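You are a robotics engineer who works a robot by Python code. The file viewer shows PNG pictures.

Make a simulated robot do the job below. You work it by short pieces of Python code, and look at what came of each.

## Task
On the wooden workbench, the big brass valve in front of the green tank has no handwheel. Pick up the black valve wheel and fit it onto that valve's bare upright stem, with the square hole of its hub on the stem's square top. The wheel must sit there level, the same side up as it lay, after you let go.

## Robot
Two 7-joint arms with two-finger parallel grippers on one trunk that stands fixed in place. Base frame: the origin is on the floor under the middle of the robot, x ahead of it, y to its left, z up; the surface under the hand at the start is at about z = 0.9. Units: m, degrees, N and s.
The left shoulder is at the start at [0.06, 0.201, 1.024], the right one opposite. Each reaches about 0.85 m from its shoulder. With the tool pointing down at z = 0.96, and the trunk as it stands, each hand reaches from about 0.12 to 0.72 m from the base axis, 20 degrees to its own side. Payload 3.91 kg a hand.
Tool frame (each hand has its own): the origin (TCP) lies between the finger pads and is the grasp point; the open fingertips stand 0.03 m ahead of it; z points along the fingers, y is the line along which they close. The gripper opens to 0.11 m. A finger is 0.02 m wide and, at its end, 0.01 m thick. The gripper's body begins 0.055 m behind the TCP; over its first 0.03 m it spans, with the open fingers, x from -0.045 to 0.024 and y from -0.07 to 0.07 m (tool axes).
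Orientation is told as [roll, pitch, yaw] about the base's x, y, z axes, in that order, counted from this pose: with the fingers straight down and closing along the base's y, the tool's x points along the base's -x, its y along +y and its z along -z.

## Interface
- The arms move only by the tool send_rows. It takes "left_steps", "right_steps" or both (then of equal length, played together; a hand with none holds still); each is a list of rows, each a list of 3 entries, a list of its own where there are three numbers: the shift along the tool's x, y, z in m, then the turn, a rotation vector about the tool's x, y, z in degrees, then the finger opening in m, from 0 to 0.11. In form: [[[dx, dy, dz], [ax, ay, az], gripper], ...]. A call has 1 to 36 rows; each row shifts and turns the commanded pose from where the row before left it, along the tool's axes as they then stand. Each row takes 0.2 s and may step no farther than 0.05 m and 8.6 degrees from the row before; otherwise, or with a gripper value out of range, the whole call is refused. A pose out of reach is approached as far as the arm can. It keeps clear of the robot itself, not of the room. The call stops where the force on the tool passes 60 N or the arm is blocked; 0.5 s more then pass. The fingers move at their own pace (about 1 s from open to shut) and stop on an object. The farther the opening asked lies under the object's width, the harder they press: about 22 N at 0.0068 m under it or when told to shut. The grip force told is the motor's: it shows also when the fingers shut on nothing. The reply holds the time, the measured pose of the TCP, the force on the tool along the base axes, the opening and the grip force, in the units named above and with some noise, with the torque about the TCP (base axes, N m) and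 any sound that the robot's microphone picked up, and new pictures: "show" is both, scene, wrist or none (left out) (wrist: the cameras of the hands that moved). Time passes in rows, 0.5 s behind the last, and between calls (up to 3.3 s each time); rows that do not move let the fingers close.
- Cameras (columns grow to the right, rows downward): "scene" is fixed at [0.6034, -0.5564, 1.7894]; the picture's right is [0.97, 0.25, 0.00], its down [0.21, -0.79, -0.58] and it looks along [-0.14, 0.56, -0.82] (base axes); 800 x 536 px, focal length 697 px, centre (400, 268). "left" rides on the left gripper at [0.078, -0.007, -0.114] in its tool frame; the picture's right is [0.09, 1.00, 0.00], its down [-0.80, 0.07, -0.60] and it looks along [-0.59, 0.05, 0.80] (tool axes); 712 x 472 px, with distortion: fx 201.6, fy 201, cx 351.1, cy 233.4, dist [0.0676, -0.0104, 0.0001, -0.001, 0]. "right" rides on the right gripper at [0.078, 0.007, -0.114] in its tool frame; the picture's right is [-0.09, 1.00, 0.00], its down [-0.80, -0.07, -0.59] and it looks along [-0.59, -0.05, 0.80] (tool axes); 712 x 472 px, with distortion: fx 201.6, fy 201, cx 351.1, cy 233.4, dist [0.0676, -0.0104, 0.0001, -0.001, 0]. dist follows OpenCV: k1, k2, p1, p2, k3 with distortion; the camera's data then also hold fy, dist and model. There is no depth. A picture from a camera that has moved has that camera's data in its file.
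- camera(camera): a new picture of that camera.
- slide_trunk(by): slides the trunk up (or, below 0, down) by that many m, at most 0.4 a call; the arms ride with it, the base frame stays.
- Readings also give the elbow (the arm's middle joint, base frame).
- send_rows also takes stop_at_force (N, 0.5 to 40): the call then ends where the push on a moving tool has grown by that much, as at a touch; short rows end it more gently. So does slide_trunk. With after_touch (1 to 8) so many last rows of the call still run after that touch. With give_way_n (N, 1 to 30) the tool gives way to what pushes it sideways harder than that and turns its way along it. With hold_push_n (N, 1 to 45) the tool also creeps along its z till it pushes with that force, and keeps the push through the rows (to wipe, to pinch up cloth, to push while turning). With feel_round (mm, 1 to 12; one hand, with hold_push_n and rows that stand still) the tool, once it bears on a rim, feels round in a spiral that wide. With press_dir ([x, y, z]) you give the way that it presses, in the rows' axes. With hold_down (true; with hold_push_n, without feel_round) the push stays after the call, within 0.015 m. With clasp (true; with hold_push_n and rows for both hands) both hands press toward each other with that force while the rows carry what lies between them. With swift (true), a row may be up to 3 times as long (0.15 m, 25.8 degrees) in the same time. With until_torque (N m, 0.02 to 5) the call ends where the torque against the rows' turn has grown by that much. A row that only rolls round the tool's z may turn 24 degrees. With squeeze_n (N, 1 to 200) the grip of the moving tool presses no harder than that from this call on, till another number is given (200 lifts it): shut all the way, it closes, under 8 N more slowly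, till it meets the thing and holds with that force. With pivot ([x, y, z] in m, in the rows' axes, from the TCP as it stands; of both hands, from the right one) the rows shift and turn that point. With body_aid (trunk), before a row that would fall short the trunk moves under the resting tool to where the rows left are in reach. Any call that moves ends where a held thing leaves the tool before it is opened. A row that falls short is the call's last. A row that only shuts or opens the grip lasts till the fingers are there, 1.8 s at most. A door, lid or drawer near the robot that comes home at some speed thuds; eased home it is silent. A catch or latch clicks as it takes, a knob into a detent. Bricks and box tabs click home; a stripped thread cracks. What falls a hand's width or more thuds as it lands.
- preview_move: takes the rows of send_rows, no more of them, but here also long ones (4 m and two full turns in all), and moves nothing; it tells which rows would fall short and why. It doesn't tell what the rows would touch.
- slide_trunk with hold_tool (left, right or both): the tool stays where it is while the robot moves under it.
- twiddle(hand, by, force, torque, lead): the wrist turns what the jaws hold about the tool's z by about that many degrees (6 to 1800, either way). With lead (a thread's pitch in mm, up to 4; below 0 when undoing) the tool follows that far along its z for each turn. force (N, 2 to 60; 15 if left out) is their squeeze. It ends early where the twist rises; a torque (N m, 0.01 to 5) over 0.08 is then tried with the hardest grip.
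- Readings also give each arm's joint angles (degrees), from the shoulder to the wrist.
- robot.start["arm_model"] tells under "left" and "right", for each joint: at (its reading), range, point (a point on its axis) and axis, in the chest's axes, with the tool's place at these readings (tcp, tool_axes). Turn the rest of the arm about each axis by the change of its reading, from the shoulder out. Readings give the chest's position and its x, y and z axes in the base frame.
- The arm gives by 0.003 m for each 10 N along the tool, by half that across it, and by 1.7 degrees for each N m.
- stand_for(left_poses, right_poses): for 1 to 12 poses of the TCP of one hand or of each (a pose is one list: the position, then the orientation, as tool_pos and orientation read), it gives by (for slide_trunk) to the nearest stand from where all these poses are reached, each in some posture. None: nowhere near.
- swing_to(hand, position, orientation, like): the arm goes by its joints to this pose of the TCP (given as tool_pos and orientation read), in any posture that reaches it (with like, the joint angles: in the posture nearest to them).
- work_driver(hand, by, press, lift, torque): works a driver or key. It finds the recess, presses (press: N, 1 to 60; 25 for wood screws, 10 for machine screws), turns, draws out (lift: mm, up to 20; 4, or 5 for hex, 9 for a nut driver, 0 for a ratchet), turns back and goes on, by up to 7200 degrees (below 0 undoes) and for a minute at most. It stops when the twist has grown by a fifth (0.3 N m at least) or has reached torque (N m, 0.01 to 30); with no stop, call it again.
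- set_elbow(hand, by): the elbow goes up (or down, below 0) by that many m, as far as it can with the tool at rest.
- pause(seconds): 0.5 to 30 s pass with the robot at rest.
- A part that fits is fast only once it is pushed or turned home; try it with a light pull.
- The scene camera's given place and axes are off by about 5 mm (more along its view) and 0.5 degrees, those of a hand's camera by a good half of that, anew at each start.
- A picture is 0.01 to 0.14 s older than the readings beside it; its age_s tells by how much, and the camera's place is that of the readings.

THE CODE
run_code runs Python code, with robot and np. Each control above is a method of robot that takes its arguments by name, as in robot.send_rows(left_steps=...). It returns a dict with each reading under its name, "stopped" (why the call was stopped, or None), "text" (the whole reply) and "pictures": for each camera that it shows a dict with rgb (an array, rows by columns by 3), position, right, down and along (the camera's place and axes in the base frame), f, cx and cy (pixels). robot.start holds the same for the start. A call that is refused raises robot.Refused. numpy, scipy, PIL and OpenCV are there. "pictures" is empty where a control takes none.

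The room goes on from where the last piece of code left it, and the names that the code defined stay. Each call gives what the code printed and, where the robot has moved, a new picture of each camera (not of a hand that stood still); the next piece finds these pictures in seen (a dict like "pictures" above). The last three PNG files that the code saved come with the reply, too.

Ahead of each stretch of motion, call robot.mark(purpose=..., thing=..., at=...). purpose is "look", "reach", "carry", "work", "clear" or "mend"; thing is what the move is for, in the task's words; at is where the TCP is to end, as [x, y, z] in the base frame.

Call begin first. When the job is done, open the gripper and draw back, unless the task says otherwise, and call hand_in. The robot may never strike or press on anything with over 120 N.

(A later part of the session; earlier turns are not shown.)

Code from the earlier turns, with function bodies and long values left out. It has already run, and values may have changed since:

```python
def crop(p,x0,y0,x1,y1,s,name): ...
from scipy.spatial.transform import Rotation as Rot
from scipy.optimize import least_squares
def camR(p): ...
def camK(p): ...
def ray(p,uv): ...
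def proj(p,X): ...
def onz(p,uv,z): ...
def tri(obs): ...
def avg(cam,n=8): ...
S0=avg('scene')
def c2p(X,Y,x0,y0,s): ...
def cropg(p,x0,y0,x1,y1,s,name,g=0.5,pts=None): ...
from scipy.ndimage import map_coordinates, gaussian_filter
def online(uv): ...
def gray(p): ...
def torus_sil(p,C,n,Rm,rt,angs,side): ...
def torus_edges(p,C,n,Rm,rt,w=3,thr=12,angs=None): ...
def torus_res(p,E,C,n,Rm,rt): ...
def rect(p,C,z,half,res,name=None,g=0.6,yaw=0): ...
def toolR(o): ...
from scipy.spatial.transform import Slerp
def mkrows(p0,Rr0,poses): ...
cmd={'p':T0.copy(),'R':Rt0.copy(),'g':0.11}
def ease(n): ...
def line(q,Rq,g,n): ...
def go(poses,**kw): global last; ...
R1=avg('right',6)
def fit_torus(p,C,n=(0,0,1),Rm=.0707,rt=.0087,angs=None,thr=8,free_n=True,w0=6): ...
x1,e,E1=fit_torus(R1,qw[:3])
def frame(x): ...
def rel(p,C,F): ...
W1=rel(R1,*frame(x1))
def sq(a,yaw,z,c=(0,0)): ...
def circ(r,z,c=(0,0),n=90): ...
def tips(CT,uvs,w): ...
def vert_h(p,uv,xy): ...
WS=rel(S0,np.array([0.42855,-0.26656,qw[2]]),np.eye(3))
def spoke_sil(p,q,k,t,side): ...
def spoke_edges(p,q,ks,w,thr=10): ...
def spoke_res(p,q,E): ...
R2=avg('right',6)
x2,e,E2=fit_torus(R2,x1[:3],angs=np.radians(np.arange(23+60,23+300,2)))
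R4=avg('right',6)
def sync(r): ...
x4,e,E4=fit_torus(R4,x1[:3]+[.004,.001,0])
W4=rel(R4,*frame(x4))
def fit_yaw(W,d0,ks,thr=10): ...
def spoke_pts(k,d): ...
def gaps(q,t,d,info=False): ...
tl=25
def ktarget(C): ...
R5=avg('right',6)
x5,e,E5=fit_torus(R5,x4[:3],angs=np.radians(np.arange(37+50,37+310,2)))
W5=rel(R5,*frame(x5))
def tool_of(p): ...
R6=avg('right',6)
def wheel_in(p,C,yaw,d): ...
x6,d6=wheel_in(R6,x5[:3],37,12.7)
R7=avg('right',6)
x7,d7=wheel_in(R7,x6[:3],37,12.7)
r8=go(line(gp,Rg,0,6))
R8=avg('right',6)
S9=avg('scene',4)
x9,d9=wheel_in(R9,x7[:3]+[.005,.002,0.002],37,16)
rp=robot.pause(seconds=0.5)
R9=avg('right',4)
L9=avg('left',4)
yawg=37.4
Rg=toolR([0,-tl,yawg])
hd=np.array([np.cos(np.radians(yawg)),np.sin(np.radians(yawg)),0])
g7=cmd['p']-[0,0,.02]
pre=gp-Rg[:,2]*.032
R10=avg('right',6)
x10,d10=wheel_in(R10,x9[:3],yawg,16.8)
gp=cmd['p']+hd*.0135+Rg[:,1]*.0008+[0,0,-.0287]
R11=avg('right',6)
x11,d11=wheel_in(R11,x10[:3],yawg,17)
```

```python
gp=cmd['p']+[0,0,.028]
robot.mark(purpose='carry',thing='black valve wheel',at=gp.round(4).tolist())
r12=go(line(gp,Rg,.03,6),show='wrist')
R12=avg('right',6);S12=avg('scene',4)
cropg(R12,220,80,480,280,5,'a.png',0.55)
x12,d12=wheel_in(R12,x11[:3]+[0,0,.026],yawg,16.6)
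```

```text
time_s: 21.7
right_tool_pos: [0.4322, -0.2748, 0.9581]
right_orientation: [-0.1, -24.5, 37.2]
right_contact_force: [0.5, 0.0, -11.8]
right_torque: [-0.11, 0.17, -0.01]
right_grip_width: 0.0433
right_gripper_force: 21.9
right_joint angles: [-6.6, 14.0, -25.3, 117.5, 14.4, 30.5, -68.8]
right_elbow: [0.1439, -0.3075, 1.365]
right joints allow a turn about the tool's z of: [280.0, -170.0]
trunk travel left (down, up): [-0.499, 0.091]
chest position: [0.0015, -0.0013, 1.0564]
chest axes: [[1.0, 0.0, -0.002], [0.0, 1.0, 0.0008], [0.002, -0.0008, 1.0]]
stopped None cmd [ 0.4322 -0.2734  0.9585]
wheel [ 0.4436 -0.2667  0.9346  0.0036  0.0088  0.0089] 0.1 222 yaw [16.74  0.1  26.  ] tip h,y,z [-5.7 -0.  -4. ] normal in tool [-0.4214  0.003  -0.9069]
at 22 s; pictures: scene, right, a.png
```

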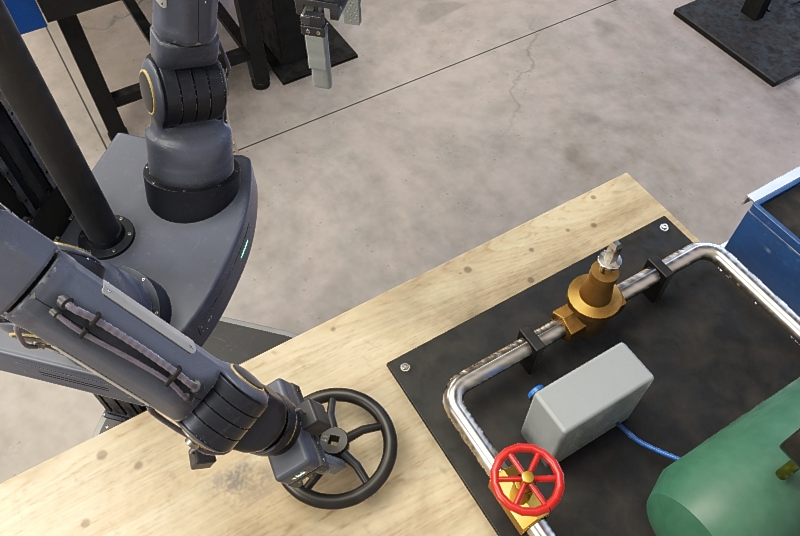

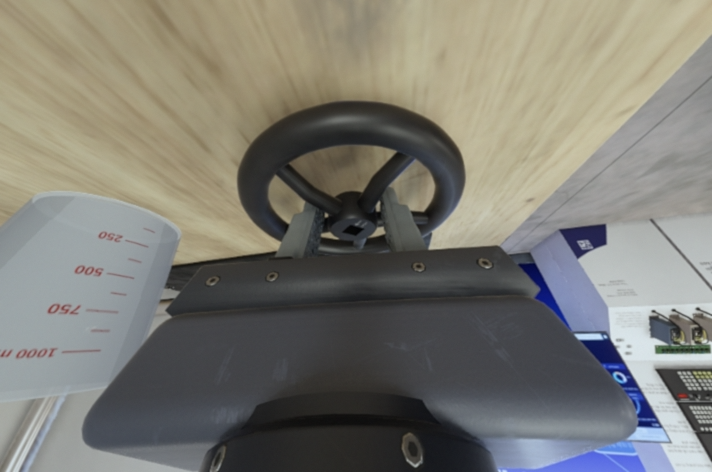

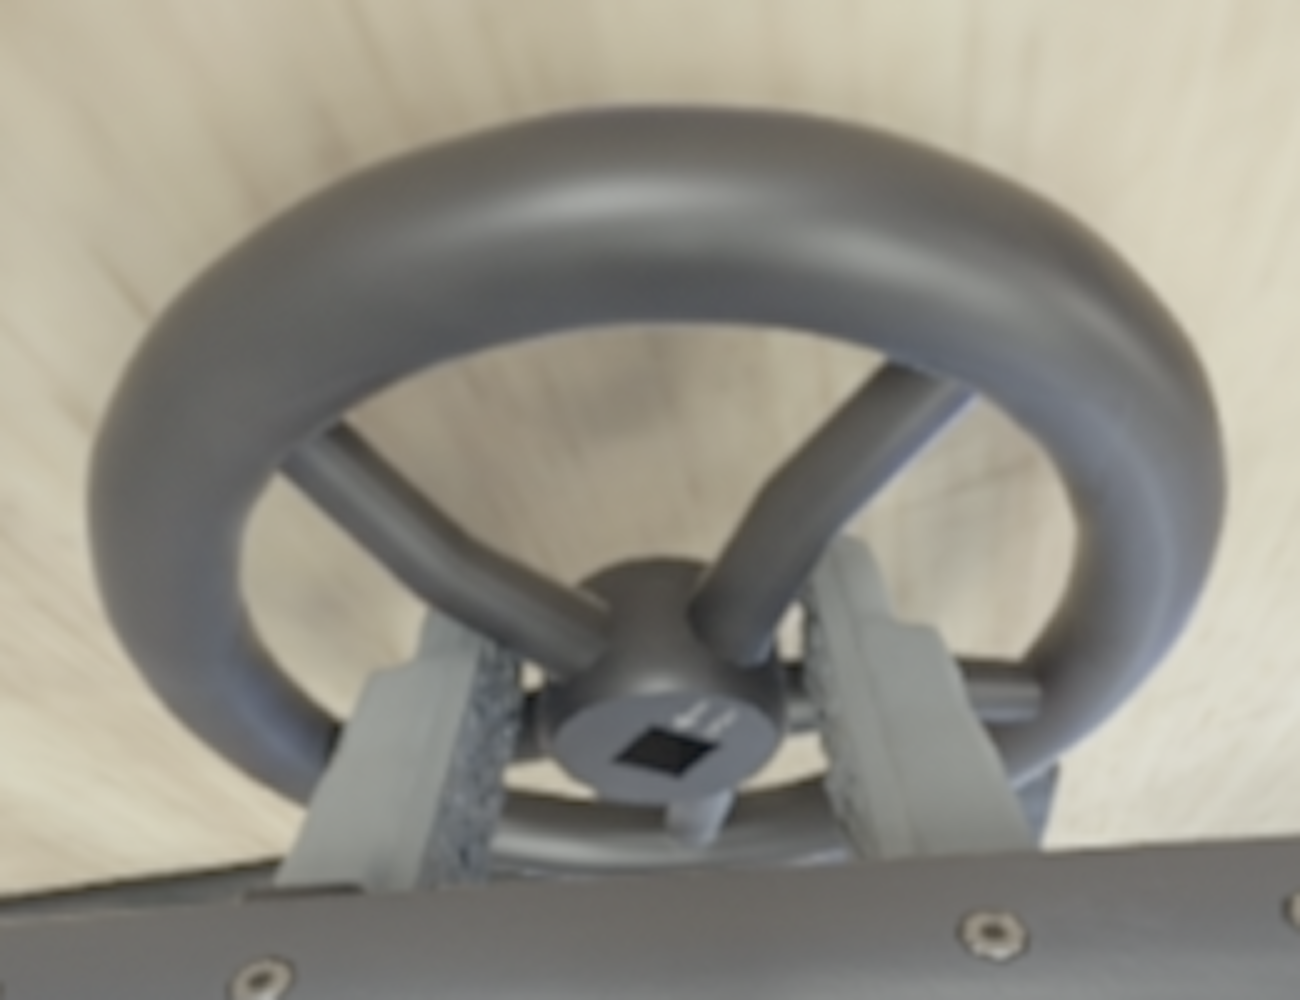

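```python
robot.mark(purpose='carry',thing='black valve wheel',at=(cmd['p']+[0,0,.089]).round(4).tolist())
r13=robot.slide_trunk(by=0.089);print(r13['text']);cmd['p']=cmd['p']+[0,0,.089]
R13=avg('right',6);S13=avg('scene',4);L13=avg('left',6)
x13,d13=wheel_in(R13,x12[:3]+[0,0,.089],yawg,16.6)
cropg(L13,220,170,400,290,7,'b.png',0.7,proj(L13,[[.728,.006,z] for z in np.arange(.95,1.113,.01)]))
```

```text
time_s: 23.4
left_tool_pos: [0.3691, 0.0838, 1.3842]
left_orientation: [0.1, 0.2, 0.1]
left_contact_force: [0.1, -0.1, -0.4]
left_torque: [0.03, 0.02, -0.04]
left_grip_width: 0.11
left_gripper_force: 0.1
left_joint angles: [-43.4, 16.6, -4.0, 63.3, -15.4, 112.5, 35.1]
left_elbow: [0.1308, 0.2492, 1.4722]
right_tool_pos: [0.4326, -0.2744, 1.0458]
right_orientation: [0.0, -24.5, 37.2]
right_contact_force: [0.5, 0.2, -11.4]
right_torque: [-0.12, 0.16, 0.02]
right_grip_width: 0.0433
right_gripper_force: 22.0
right_joint angles: [-7.4, 14.3, -26.2, 117.5, 15.0, 30.5, -69.4]
right_elbow: [0.1422, -0.3025, 1.4555]
trunk travel left (down, up): [-0.588, 0.002]
chest position: [0.0029, 0.0002, 1.1441]
chest axes: [[1.0, 0.0, -0.0021], [0.0, 1.0, 0.0008], [0.0021, -0.0008, 1.0]]
wheel [ 0.4435 -0.2671  1.0216  0.0098  0.0082  0.0089] 0.19 211 yaw [16.58  0.08 23.  ] tip h,y,z [-5.7  0.  -3.8] normal in tool [-0.4249  0.0011 -0.9053]
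at 23 s; pictures: scene, right, left, b.png
```

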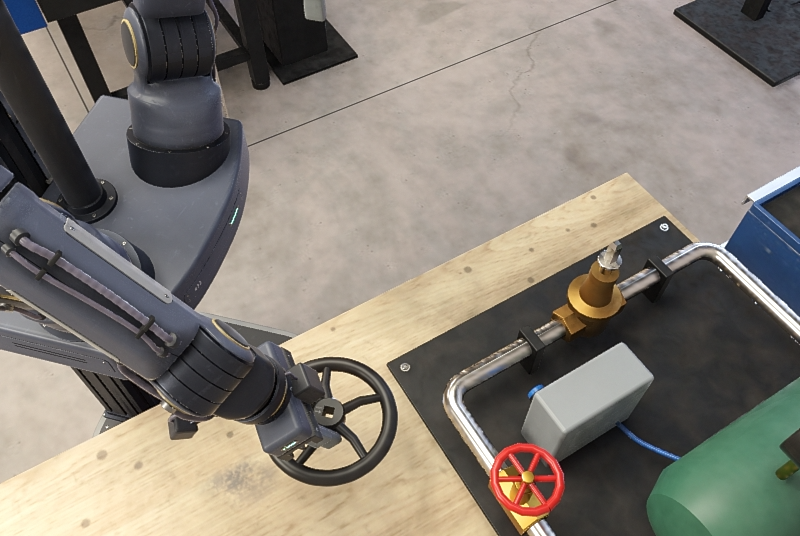

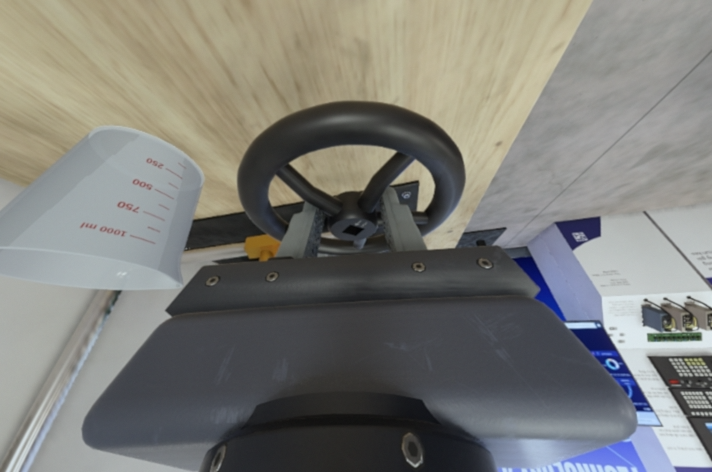

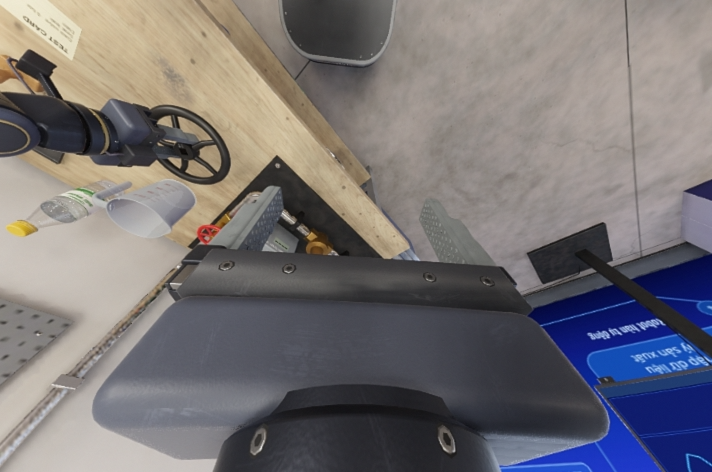

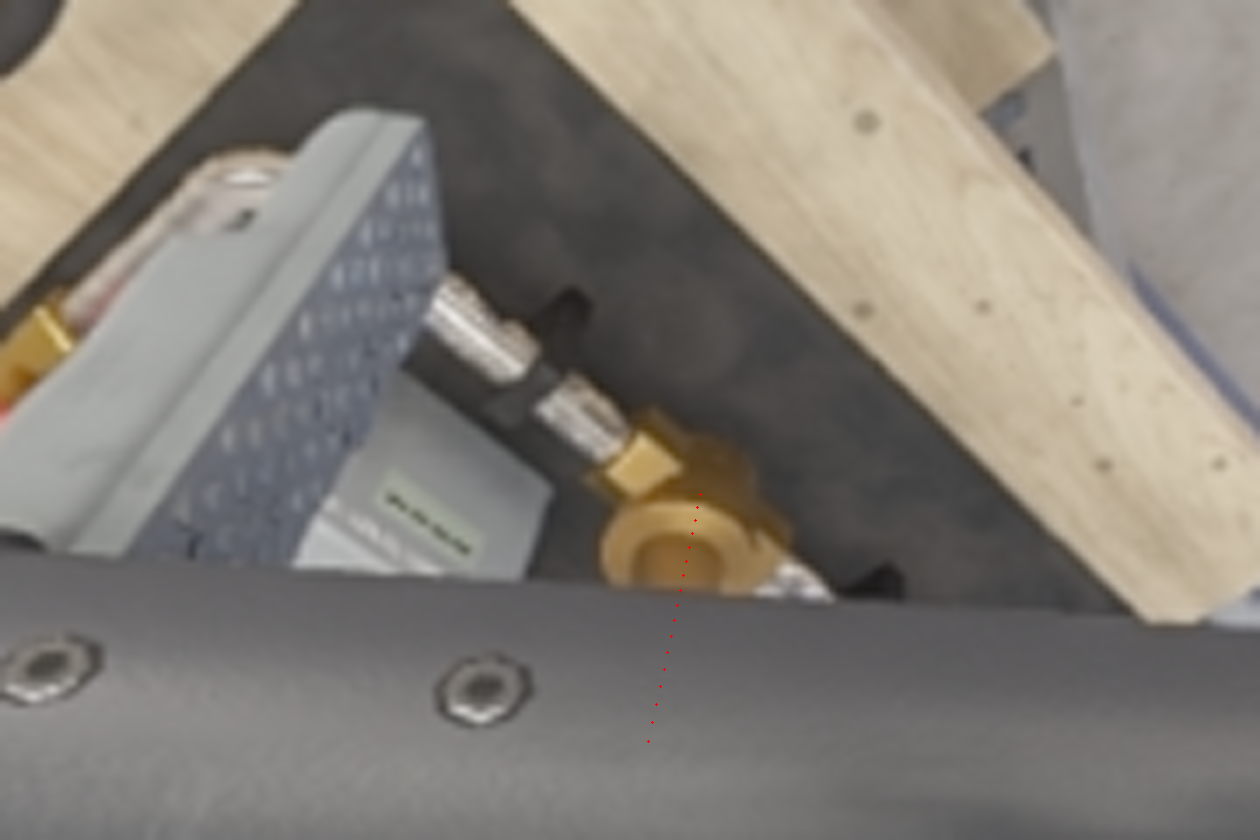

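```python
Tc,Rc=tool_of(R13);wT=Rc.T@(x13[:3]-Tc);print('wheel in tool',wT)
yawp=-8.4;Rp=toolR([0,-25.3,yawp]);hdp=np.array([np.cos(np.radians(yawp)),np.sin(np.radians(yawp)),0])
hov=np.array([.729,.004,1.154])-hdp*.012-Rp@wT
n=17;sl=Slerp([0,1],Rot.from_matrix([cmd['R'],Rp]));poses=[]
for i,s in enumerate(ease(n)):
    sz=(1-np.cos(np.pi*min(1,(i+1)/12)))/2
    p=cmd['p']+(hov-cmd['p'])*[s,s,sz];poses.append((p,sl(min(s,1)).as_matrix(),.03))
    w=p+poses[-1][1]@wT;print(w.round(3),round(np.hypot(w[0]-.728,w[1]-.006),3))
pv=robot.preview_move(right_steps=mkrows(cmd['p'],cmd['R'],poses))['text'];print(pv)
if pv.startswith('every row'):
    robot.mark(purpose='carry',thing='black valve wheel',at=hov.round(4).tolist())
    r14=go(poses)
    R14=avg('right',10);S14=avg('scene',8)
    cropg(R14,220,80,480,280,5,'a.png',0.55)
    cropg(R14,310,125,390,205,14,'b.png',0.8)
    cropg(S14,520,140,720,340,5,'c.png',0.6)
```

```text
wheel in tool [-0.00209062 -0.00027777  0.02794131]
[ 0.446 -0.263  1.025] 0.39
[ 0.453 -0.256  1.032] 0.38
[ 0.464 -0.245  1.042] 0.364
[ 0.479 -0.23   1.056] 0.343
[ 0.498 -0.211  1.072] 0.316
[ 0.52  -0.19   1.089] 0.286
[ 0.544 -0.167  1.105] 0.252
[ 0.569 -0.142  1.121] 0.218
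[ 0.594 -0.117  1.135] 0.182
[ 0.619 -0.092  1.145] 0.147
[ 0.642 -0.069  1.152] 0.114
[ 0.663 -0.048  1.154] 0.084
[ 0.682 -0.03   1.154] 0.058
[ 0.697 -0.015  1.154] 0.037
[ 0.708 -0.003  1.154] 0.022
[0.715 0.003 1.154] 0.013
[0.717 0.006 1.154] 0.011
every row is in reach
time_s: 27.5
right_tool_pos: [0.7037, 0.0077, 1.1761]
right_orientation: [-0.1, -25.3, -8.3]
right_contact_force: [0.3, 0.2, -11.5]
right_torque: [0.03, 0.2, 0.04]
right_grip_width: 0.0435
right_gripper_force: 22.4
right_joint angles: [-34.9, 69.3, -41.0, 24.1, 7.4, 75.6, 26.6]
right_elbow: [0.3193, -0.0708, 1.3185]
right joints allow a turn about the tool's z of: [150.0, -200.0]
trunk travel left (down, up): [-0.588, 0.002]
chest position: [0.0037, -0.0006, 1.1429]
chest axes: [[1.0, 0.0, -0.0031], [0.0, 1.0, -0.0005], [0.0031, 0.0005, 1.0]]
stopped None cmd [0.7035 0.008  1.1784]
at 28 s; pictures: scene, right, a.png, b.png, c.png
```

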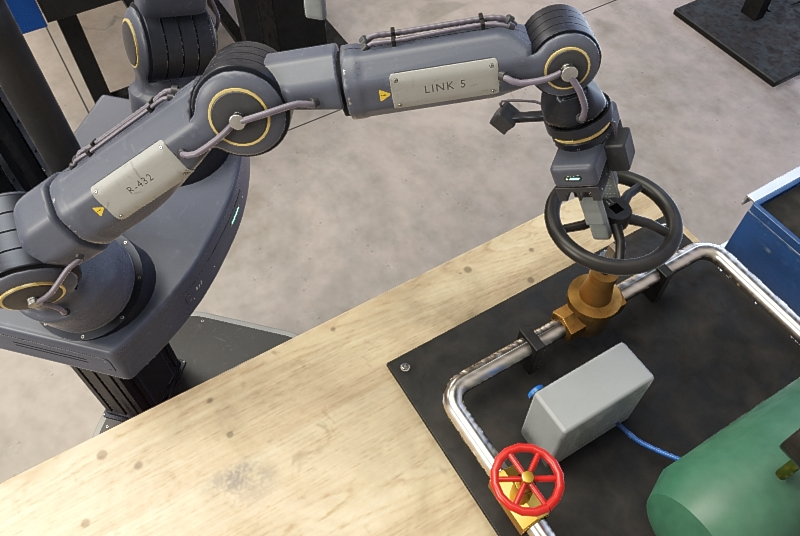

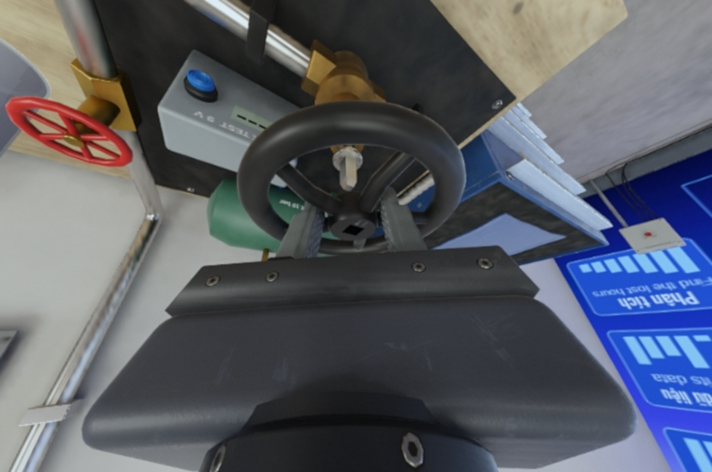

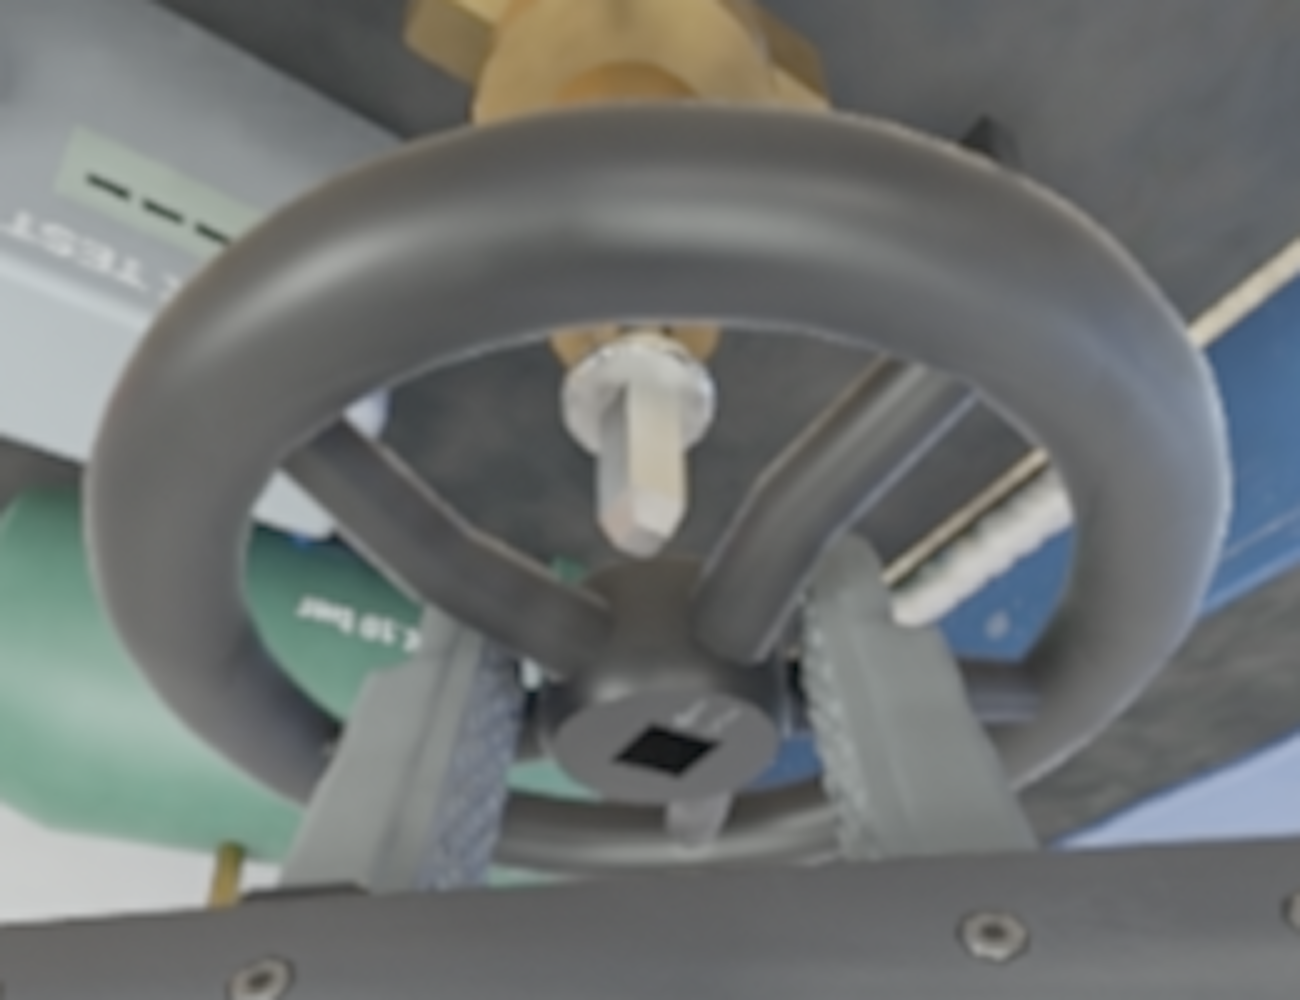

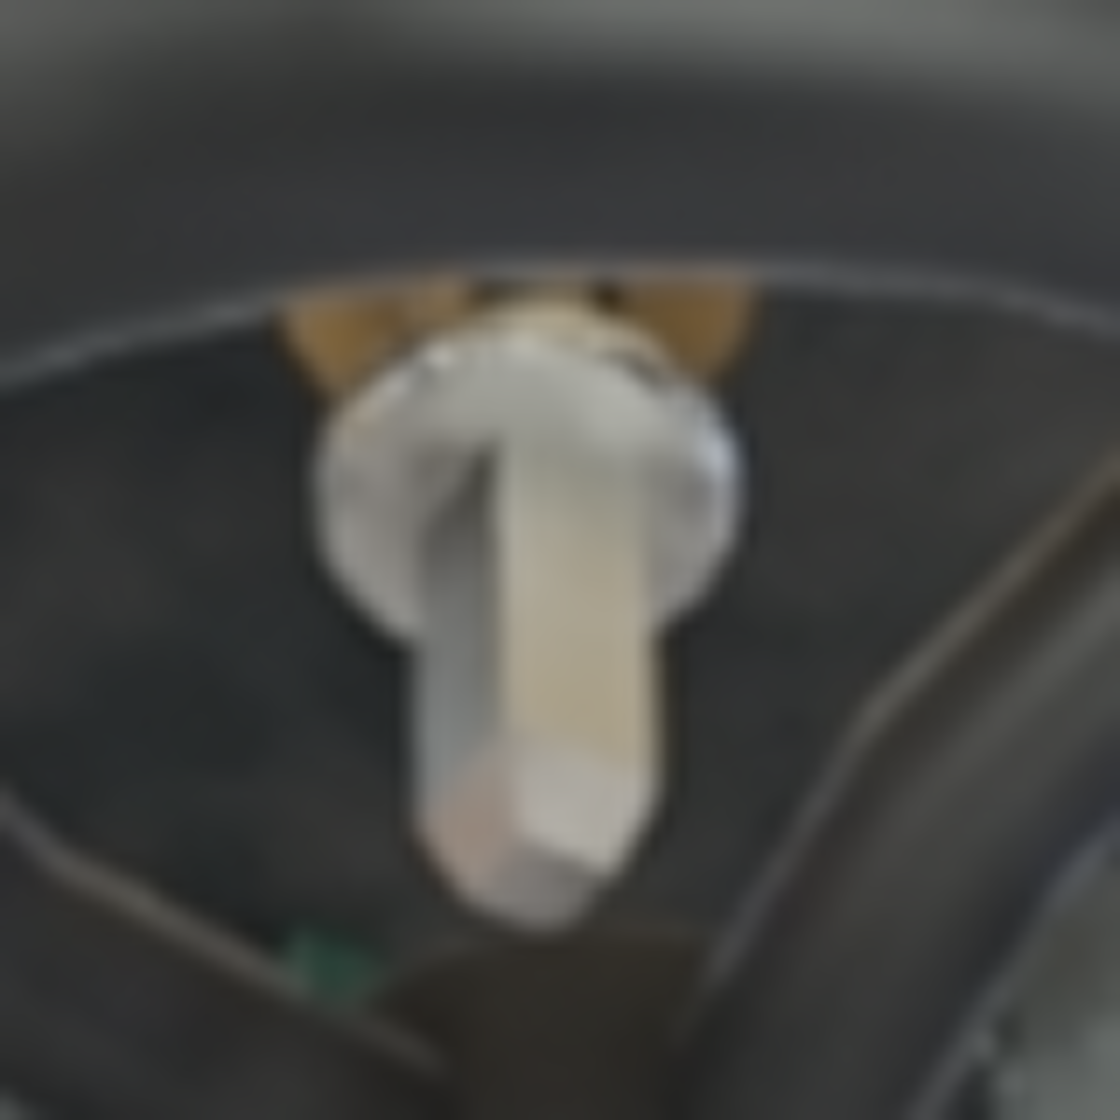

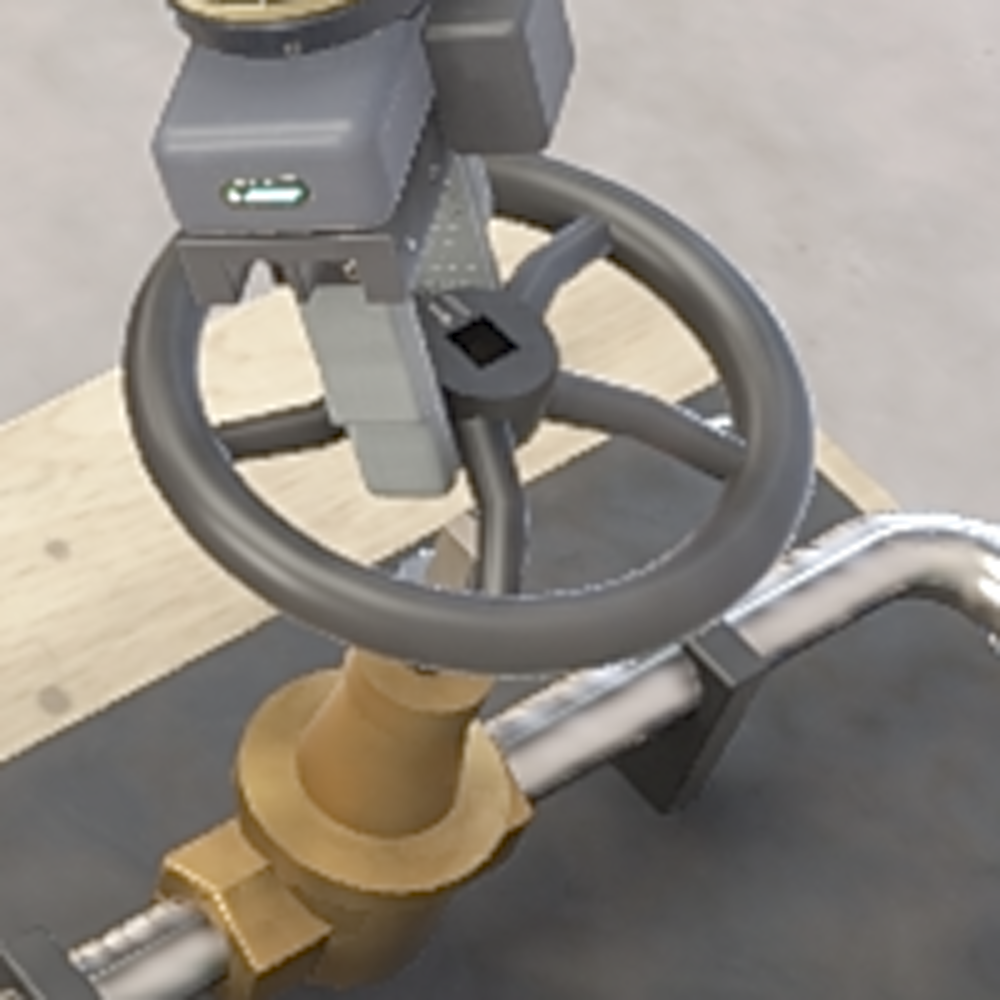

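```python
# hand camera tilt bias from views of the level wheel
ns=[];
for p,x in[(R1,x1),(R2,x2),(R4,x4),(R5,x5),(R6,x6),(R7,x7),(R10,x10),(R11,x11)]:
    n=frame(x)[1][:,2];ns.append(camR(p).T@np.cross(n,[0,0,1]))
bias=np.mean(ns,0);print(np.degrees(bias),np.degrees(np.std(ns,0)))
def fix(p):
    q=dict(p);M=camR(p)@Rot.from_rotvec(bias).as_matrix();q.update(right=M[:,0],down=M[:,1],along=M[:,2]);return q
wc=np.mean([camR(p).T@(x[:3]-p['position']) for p,x in[(R12,x12),(R13,x13)]],0);nc=np.mean([camR(p).T@frame(x)[1][:,2] for p,x in[(R12,x12),(R13,x13)]],0)
F14=fix(R14);Cw=F14['position']+camR(F14)@wc;nw=camR(F14)@nc;print('wheel',Cw,nw)
def seg_edges(p,A,B,w,n=8,t0=.2,t1=.8,sign=0,ch=None,sig=4):
    G=gray(p) if ch is None else ch;a,b=proj(p,[A,B]);t=(b-a)/np.linalg.norm(b-a);m=np.array([t[1],-t[0]]);s=np.arange(-w,w+.01,.1);out=[]
    for f in np.linspace(t0,t1,n):
        pts=a+(b-a)*f+np.outer(s,m);g=gaussian_filter(map_coordinates(G,[pts[:,1],pts[:,0]],order=3),sig,order=1,mode='nearest');g=abs(g) if sign==0 else g*sign;i=g.argmax()
        if 0<i<len(s)-1: out.append(pts[i])
    return np.array(out).reshape(-1,2)
def seg_res(p,A,B,E):
    a,b=proj(p,[A,B]);t=(b-a)/np.linalg.norm(b-a);return (E-a)@np.array([t[1],-t[0]])
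def fit_hole(p,C,yaw,a=.012):
    q=np.array([C[0],C[1],a,yaw])
    for w in(2.5,2,1.5):
        X=sq(q[2],q[3],C[2],q[:2]);Es=[seg_edges(p,X[i],X[(i+1)%4],w,t0=.25,t1=.75) for i in range(4)]
        def f(q):
            X=sq(q[2],q[3],C[2],q[:2]);return np.concatenate([seg_res(p,X[i],X[(i+1)%4],Es[i]) for i in range(4)])
        r=least_squares(f,q,x_scale=[.001,.001,.001,1],loss='soft_l1',f_scale=.3);q=r.x
    return q,np.median(abs(r.fun))
Ht=Cw+nw*.0185
qh,e=fit_hole(F14,Ht,46);print('hole hand',qh,e,Ht)
X0=onz(S14,c2p(481,343,520,140,5),Ht[2]);qh2,e=fit_hole(S14,X0,46);print('hole scene',qh2,e)
print('hole at start',fit_hole(WS,np.array([0,0,.0185]),75),fit_hole(W1,np.array([0,0,.0185]),75),fit_hole(W4,np.array([0,0,.0185]),87.5),fit_hole(W5,np.array([0,0,.0185]),87.5))
SS=dict(S0);SS['position']=S0['position']+np.r_[qh[:2]-qh2[:2],0]
top,e=tri([(SS,c2p(604,243,590,232,22)),(F14,c2p(540,888,310,125,14))]);print('top',top,e)
col,e=tri([(SS,c2p(440,590,590,232,22)),(F14,c2p(530,500,310,125,14))]);print('collar',col,e)
print('offset',top[:2]-qh[:2],col[:2]-qh[:2])
```

```text
[-0.80070322  0.08567902  0.12692399] [0.0912446  0.0392973  0.09244783]
wheel [0.71947776 0.00599179 1.1546721 ] [-0.01813335  0.00629511  0.99981356]
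hole hand [7.19413698e-01 5.99114801e-03 1.24231529e-02 4.65131954e+01] 0.04731442626462028 [0.71914229 0.00610825 1.17316865]
hole scene [7.13455661e-01 8.40202207e-03 1.23027164e-02 4.78742032e+01] 0.06023142836651919
hole at start (array([1.40024503e-04, 4.78340786e-05, 1.23170630e-02, 7.54233091e+01]), np.float64(0.05094983365204368)) (array([3.12851224e-05, 1.27924174e-04, 1.23958671e-02, 7.58604756e+01]), np.float64(0.08673967842117446)) (array([2.86235917e-05, 7.28050321e-05, 1.24044022e-02, 8.68360518e+01]), np.float64(0.07102974293111476)) (array([1.89467492e-04, 2.44856253e-04, 1.24245483e-02, 8.83557668e+01]), np.float64(0.09874872900512041))
top [7.34527365e-01 4.10639482e-04 1.11931703e+00] [array([ 0.01, -0.01]), array([-0.02, -0.02])]
collar [0.73355319 0.00124341 1.08510493] [array([-0.24,  0.16]), array([0.23, 0.28])]
offset [ 0.01511367 -0.00558051] [ 0.01413949 -0.00474774]
at 28 s; pictures: none, as the robot has not moved
```

```python
def stem_model(q):
    x,y,yaw,a,at,zc,zs,zt,rc=q
    return sq(a,yaw,zc,(x,y)),sq(a,yaw,zs,(x,y)),sq(at,yaw,zt,(x,y))
# corners: 0 at yaw+45 (left), 1 near the robot, 2 right (toward scene cam), 3 far
hp=lambda X,Y:c2p(X,Y,310,125,14); sp=lambda X,Y:c2p(X,Y,590,232,22)
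obs=[(F14,0,1,hp(497,437)),(F14,1,1,hp(503,727)),(F14,1,0,hp(662,785)),(F14,1,2,hp(414,828)),(F14,2,1,hp(522,843)),(F14,2,0,hp(612,878)),(F14,2,3,hp(560,936)),(F14,2,2,hp(470,903)),
     (SS,2,0,sp(603,182)),(SS,2,3,sp(688,255)),(SS,2,2,sp(603,305)),(SS,2,1,sp(522,232)),(SS,1,1,sp(418,303)),(SS,1,2,sp(555,425)),(SS,1,3,sp(708,345)),(SS,0,2,sp(443,705))]
def fpts(q):
    M=stem_model(q);return np.concatenate([proj(p,M[l][c])-uv for p,l,c,uv in obs])
q=np.array([.7343,.0006,46,.0115,.006,1.085,1.11,1.119,.0143]);xs=[.001,.001,1]+[.001]*6
r=least_squares(lambda q:np.r_[fpts(q),q[8]-.0143],q,x_scale=xs);q=r.x;print(q.round(5),r.fun.std())
def circ_edges(p,c,rad,z,angs,w=2):
    G=gray(p);s=np.arange(-w,w+.01,.1);out=[]
    for a in np.radians(angs):
        f=lambda a,r:proj(p,[c[0]+r*np.cos(a),c[1]+r*np.sin(a),z]);u=f(a,rad);t=f(a+.01,rad)-u;t/=np.linalg.norm(t);m=np.array([t[1],-t[0]])
        pts=u+np.outer(s,m);g=abs(gaussian_filter(map_coordinates(G,[pts[:,1],pts[:,0]],order=3),4,order=1,mode='nearest'));i=g.argmax()
        if 0<i<len(s)-1: out.append((a,*pts[i],*m))
    return np.array(out)
def circ_res(p,c,rad,z,E): return ((proj(p,np.c_[c[0]+rad*np.cos(E[:,0]),c[1]+rad*np.sin(E[:,0]),np.full(len(E),z)])-E[:,1:3])*E[:,3:5]).sum(1)
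segs=[(F14,(0,0),(1,0),.6,.95),(F14,(0,1),(1,1),.15,.9),(F14,(0,2),(1,2),.55,.95),(F14,(1,0),(2,0),.2,.8),(F14,(1,2),(2,2),.2,.8),(F14,(2,0),(2,3),.2,.8),(F14,(2,2),(2,3),.2,.8),(SS,(0,2),(1,2),.15,.85),(SS,(0,3),(1,3),.15,.4),(SS,(0,1),(1,1),.7,.9)]
for it in range(2):
    M=stem_model(q);Es=[seg_edges(p,M[a[0]][a[1]],M[b[0]][b[1]],1.8,6,t0,t1) for p,a,b,t0,t1 in segs]
    Ec1=circ_edges(F14,q[:2],q[8],q[5],np.r_[np.arange(35,80,6),np.arange(-100,-50,6)]);Ec2=circ_edges(SS,q[:2],q[8],q[5],np.r_[np.arange(-10,35,6),np.arange(125,165,6)])
    def f(q):
        M=stem_model(q);return np.concatenate([fpts(q)*.5,circ_res(F14,q[:2],q[8],q[5],Ec1),circ_res(SS,q[:2],q[8],q[5],Ec2)]+[seg_res(p,M[a[0]][a[1]],M[b[0]][b[1]],E) for (p,a,b,_,_),E in zip(segs,Es)])
    r=least_squares(f,q,x_scale=xs,loss='soft_l1',f_scale=.3);q=r.x;print(q.round(5),np.median(abs(r.fun)))
qst=q.copy()
def stem_pts(q):
    M=stem_model(q);t=np.linspace(0,1,8)[:,None];L=[circ(q[8],q[5],q[:2],50)]
    for i in range(4):
        for A,B in[(M[0][i],M[1][i]),(M[1][i],M[2][i]),(M[2][i],M[2][(i+1)%4]),(M[1][i],M[1][(i+1)%4])]: L.append(A+(B-A)*t)
    return np.vstack(L)
cropg(F14,322,140,374,198,18,'a.png',0.9,proj(F14,stem_pts(q)));cropg(SS,590,232,634,280,22,'b.png',0.9,proj(SS,stem_pts(q)))
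# flange as a check on the vertical in both cameras
for p,an in[(SS,np.r_[np.arange(120,330,8)]),]:
    X=vert_h(p,c2p(362,568,550,225,8),q[:2]);print('flange',X)
    y=np.array([q[0],X[0],.036])
    for it in range(3):
        E=circ_edges(p,(y[0],q[1]),y[2],y[1],an,3);y=least_squares(lambda y:circ_res(p,(y[0],q[1]),y[2],y[1],E),y,x_scale=.001,loss='soft_l1',f_scale=.3).x
    print(y)
cropg(F14,295,45,405,135,10,'c.png',0.8,proj(F14,circ(y[2],y[1],q[:2])))
print('offset',q[:2]-qh[:2])
SH=dict(S14);SH['position']=SS['position']
print('rim in scene',fit_torus(SH,Cw,nw,angs=np.radians(np.r_[np.arange(15,85,2),np.arange(160,245,2)]),w0=3)[:2])
```

```text
[7.343700e-01 4.200000e-04 4.590111e+01 1.165000e-02 6.660000e-03
 1.086390e+00 1.112390e+00 1.119570e+00 1.430000e-02] 0.2731148408443323
[7.339900e-01 5.800000e-04 4.548965e+01 1.187000e-02 6.970000e-03
 1.086060e+00 1.113000e+00 1.119930e+00 1.461000e-02] 0.09468230899189639
[7.339400e-01 5.900000e-04 4.552643e+01 1.190000e-02 6.970000e-03
 1.086080e+00 1.113070e+00 1.119960e+00 1.464000e-02] 0.09318718061777774
flange (np.float64(1.001748616428503), array([-0.447347  , -0.18730252]))
[0.73382357 1.00231578 0.03590867]
offset [ 0.01452955 -0.00539739]
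rim in scene (array([ 0.72027431,  0.00891283,  1.1510349 , -0.02086534,  0.00715905,
        0.00872039]), np.float64(0.0963854086083409))
at 28 s; pictures: a.png, b.png, c.png
```

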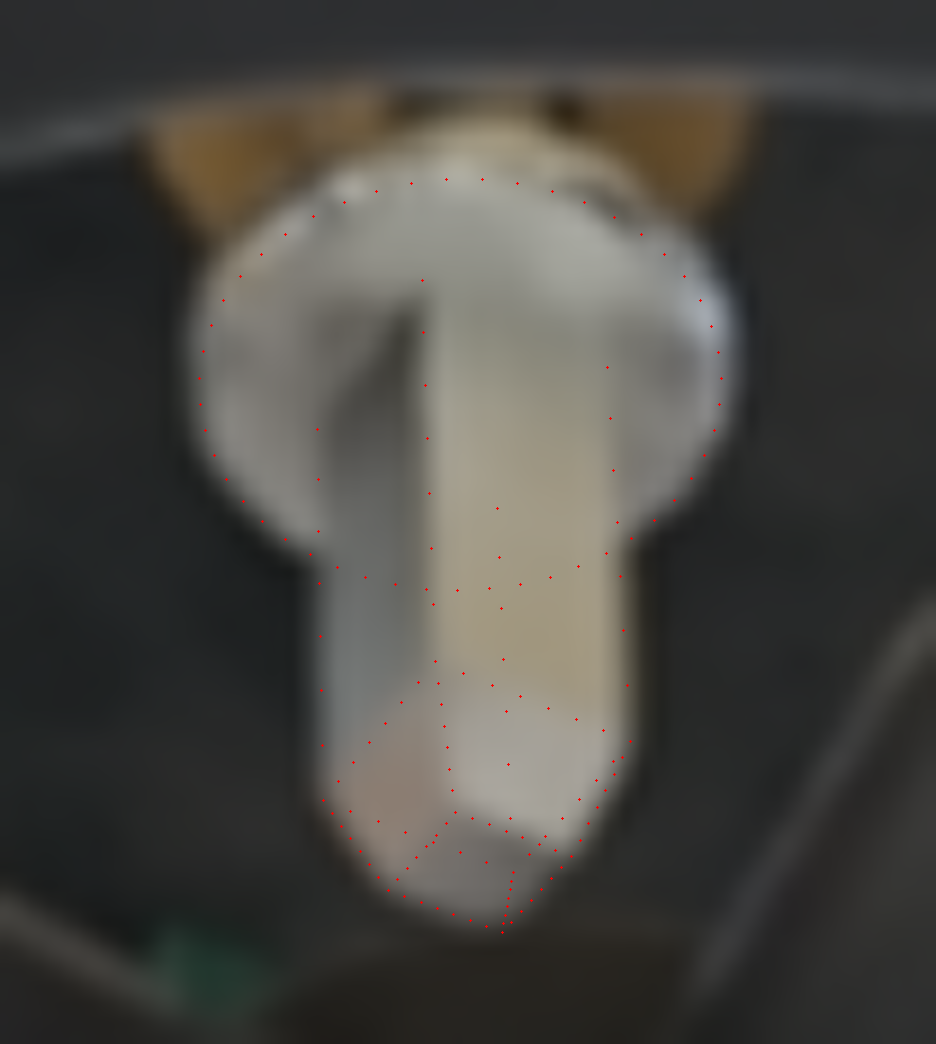

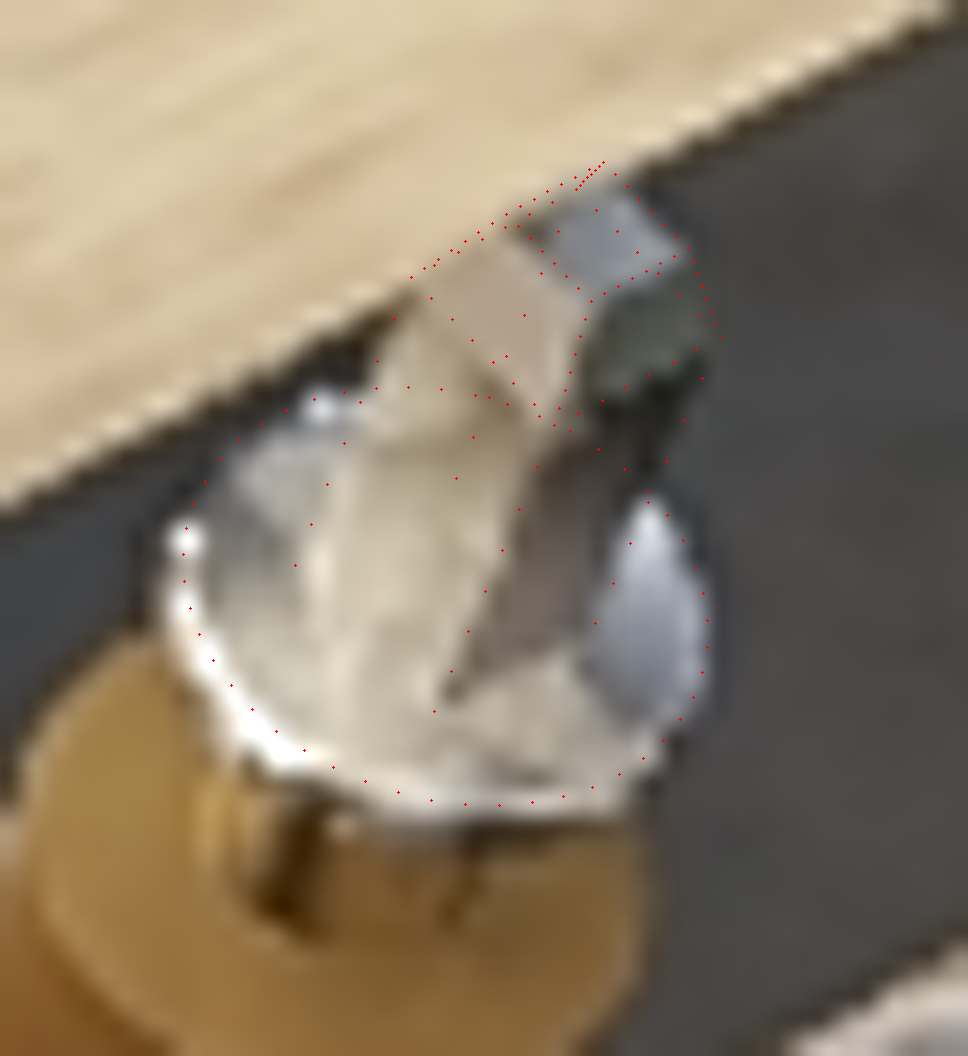

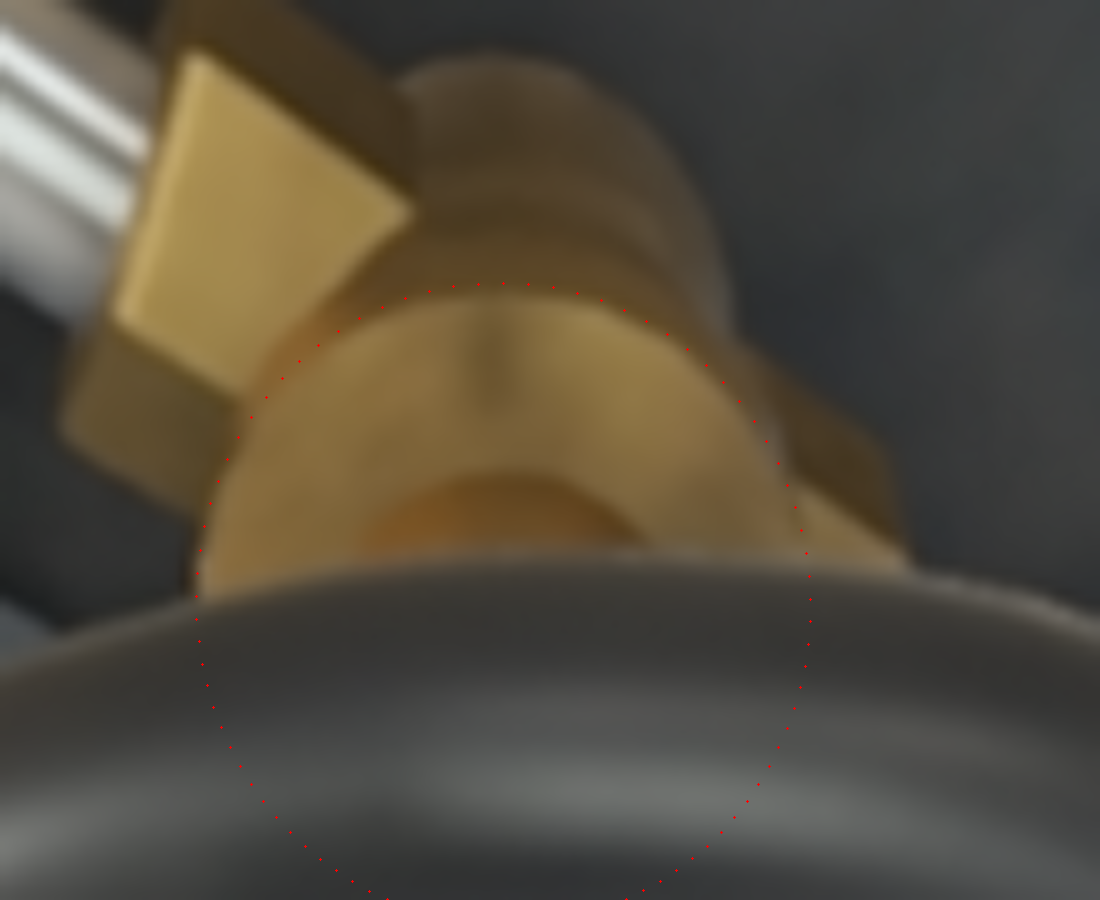

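```python
Cnow=np.array([.7196,.0059,Cw[2]]);Cwant=np.array([qst[0],qst[1],1.1275])
dR=Rot.from_euler('z',-1.1,degrees=True)*Rot.from_rotvec(np.cross([-.019,.004,1],[0,0,1]))
Rq=dR.as_matrix()@cmd['R'];gp=cmd['p']+(Cwant-Cnow)+cmd['R']@wT-Rq@wT
poses=line(gp,Rq,.03,6)
pv=robot.preview_move(right_steps=mkrows(cmd['p'],cmd['R'],poses+[(gp-[0,0,.042],Rq,.03)]))['text'];print(pv,np.linalg.norm(gp-Rq[:,2]*.205-[.062,-.201,1.143]))
def measure(C0,n0,yaw0=45.5):
    p=fix(avg('right',10));s=avg('scene',8);s['position']=SS['position']
    C=p['position']+camR(p)@wc;n=camR(p)@nc;Ht=C+n*.0185
    h,e=fit_hole(p,Ht,yaw0);print('wheel',C.round(4),n.round(4),'hole-pred',((h[:2]-Ht[:2])*1000).round(2),'yaw',h[3].round(1))
    return p,s,C,n,h
if pv.startswith('every row'):
    robot.mark(purpose='carry',thing='black valve wheel',at=gp.round(4).tolist())
    r15=go(poses)
    F15,S15,C15,n15,h15=measure(Cwant,[0,0,1])
    cropg(F15,310,150,395,240,12,'a.png',0.7,proj(F15,stem_pts(qst)))
    cropg(S15,570,195,660,295,10,'c.png',0.6,proj(S15,np.vstack([sq(.0124,45.5,C15[2]+.0185,qst[:2]),[[*qst[:2],z] for z in np.arange(1.08,1.17,.003)]])))
```

```text
every row is in reach 0.6437241497753975
time_s: 29.4
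right_tool_pos: [0.7192, 0.0019, 1.1494]
right_orientation: [-0.2, -24.3, -9.3]
right_contact_force: [0.0, -1.0, -10.8]
right_torque: [0.05, 0.19, 0.0]
right_grip_width: 0.0435
right_gripper_force: 22.1
right_joint angles: [-31.1, 73.5, -40.3, 18.4, 7.9, 76.8, 27.4]
right_elbow: [0.3379, -0.0745, 1.2864]
right joints allow a turn about the tool's z of: [140.0, -200.0]
trunk travel left (down, up): [-0.588, 0.002]
chest position: [0.0039, -0.0007, 1.1429]
chest axes: [[1.0, 0.0, -0.0032], [0.0, 1.0, -0.0005], [0.0032, 0.0005, 1.0]]
stopped None cmd [0.7183 0.0029 1.1515]
wheel [ 7.3360e-01 -1.0000e-04  1.1268e+00] [0.     0.0038 1.    ] hole-pred [ 0.27 -0.11] yaw 45.2
at 29 s; pictures: scene, right, a.png, c.png
```

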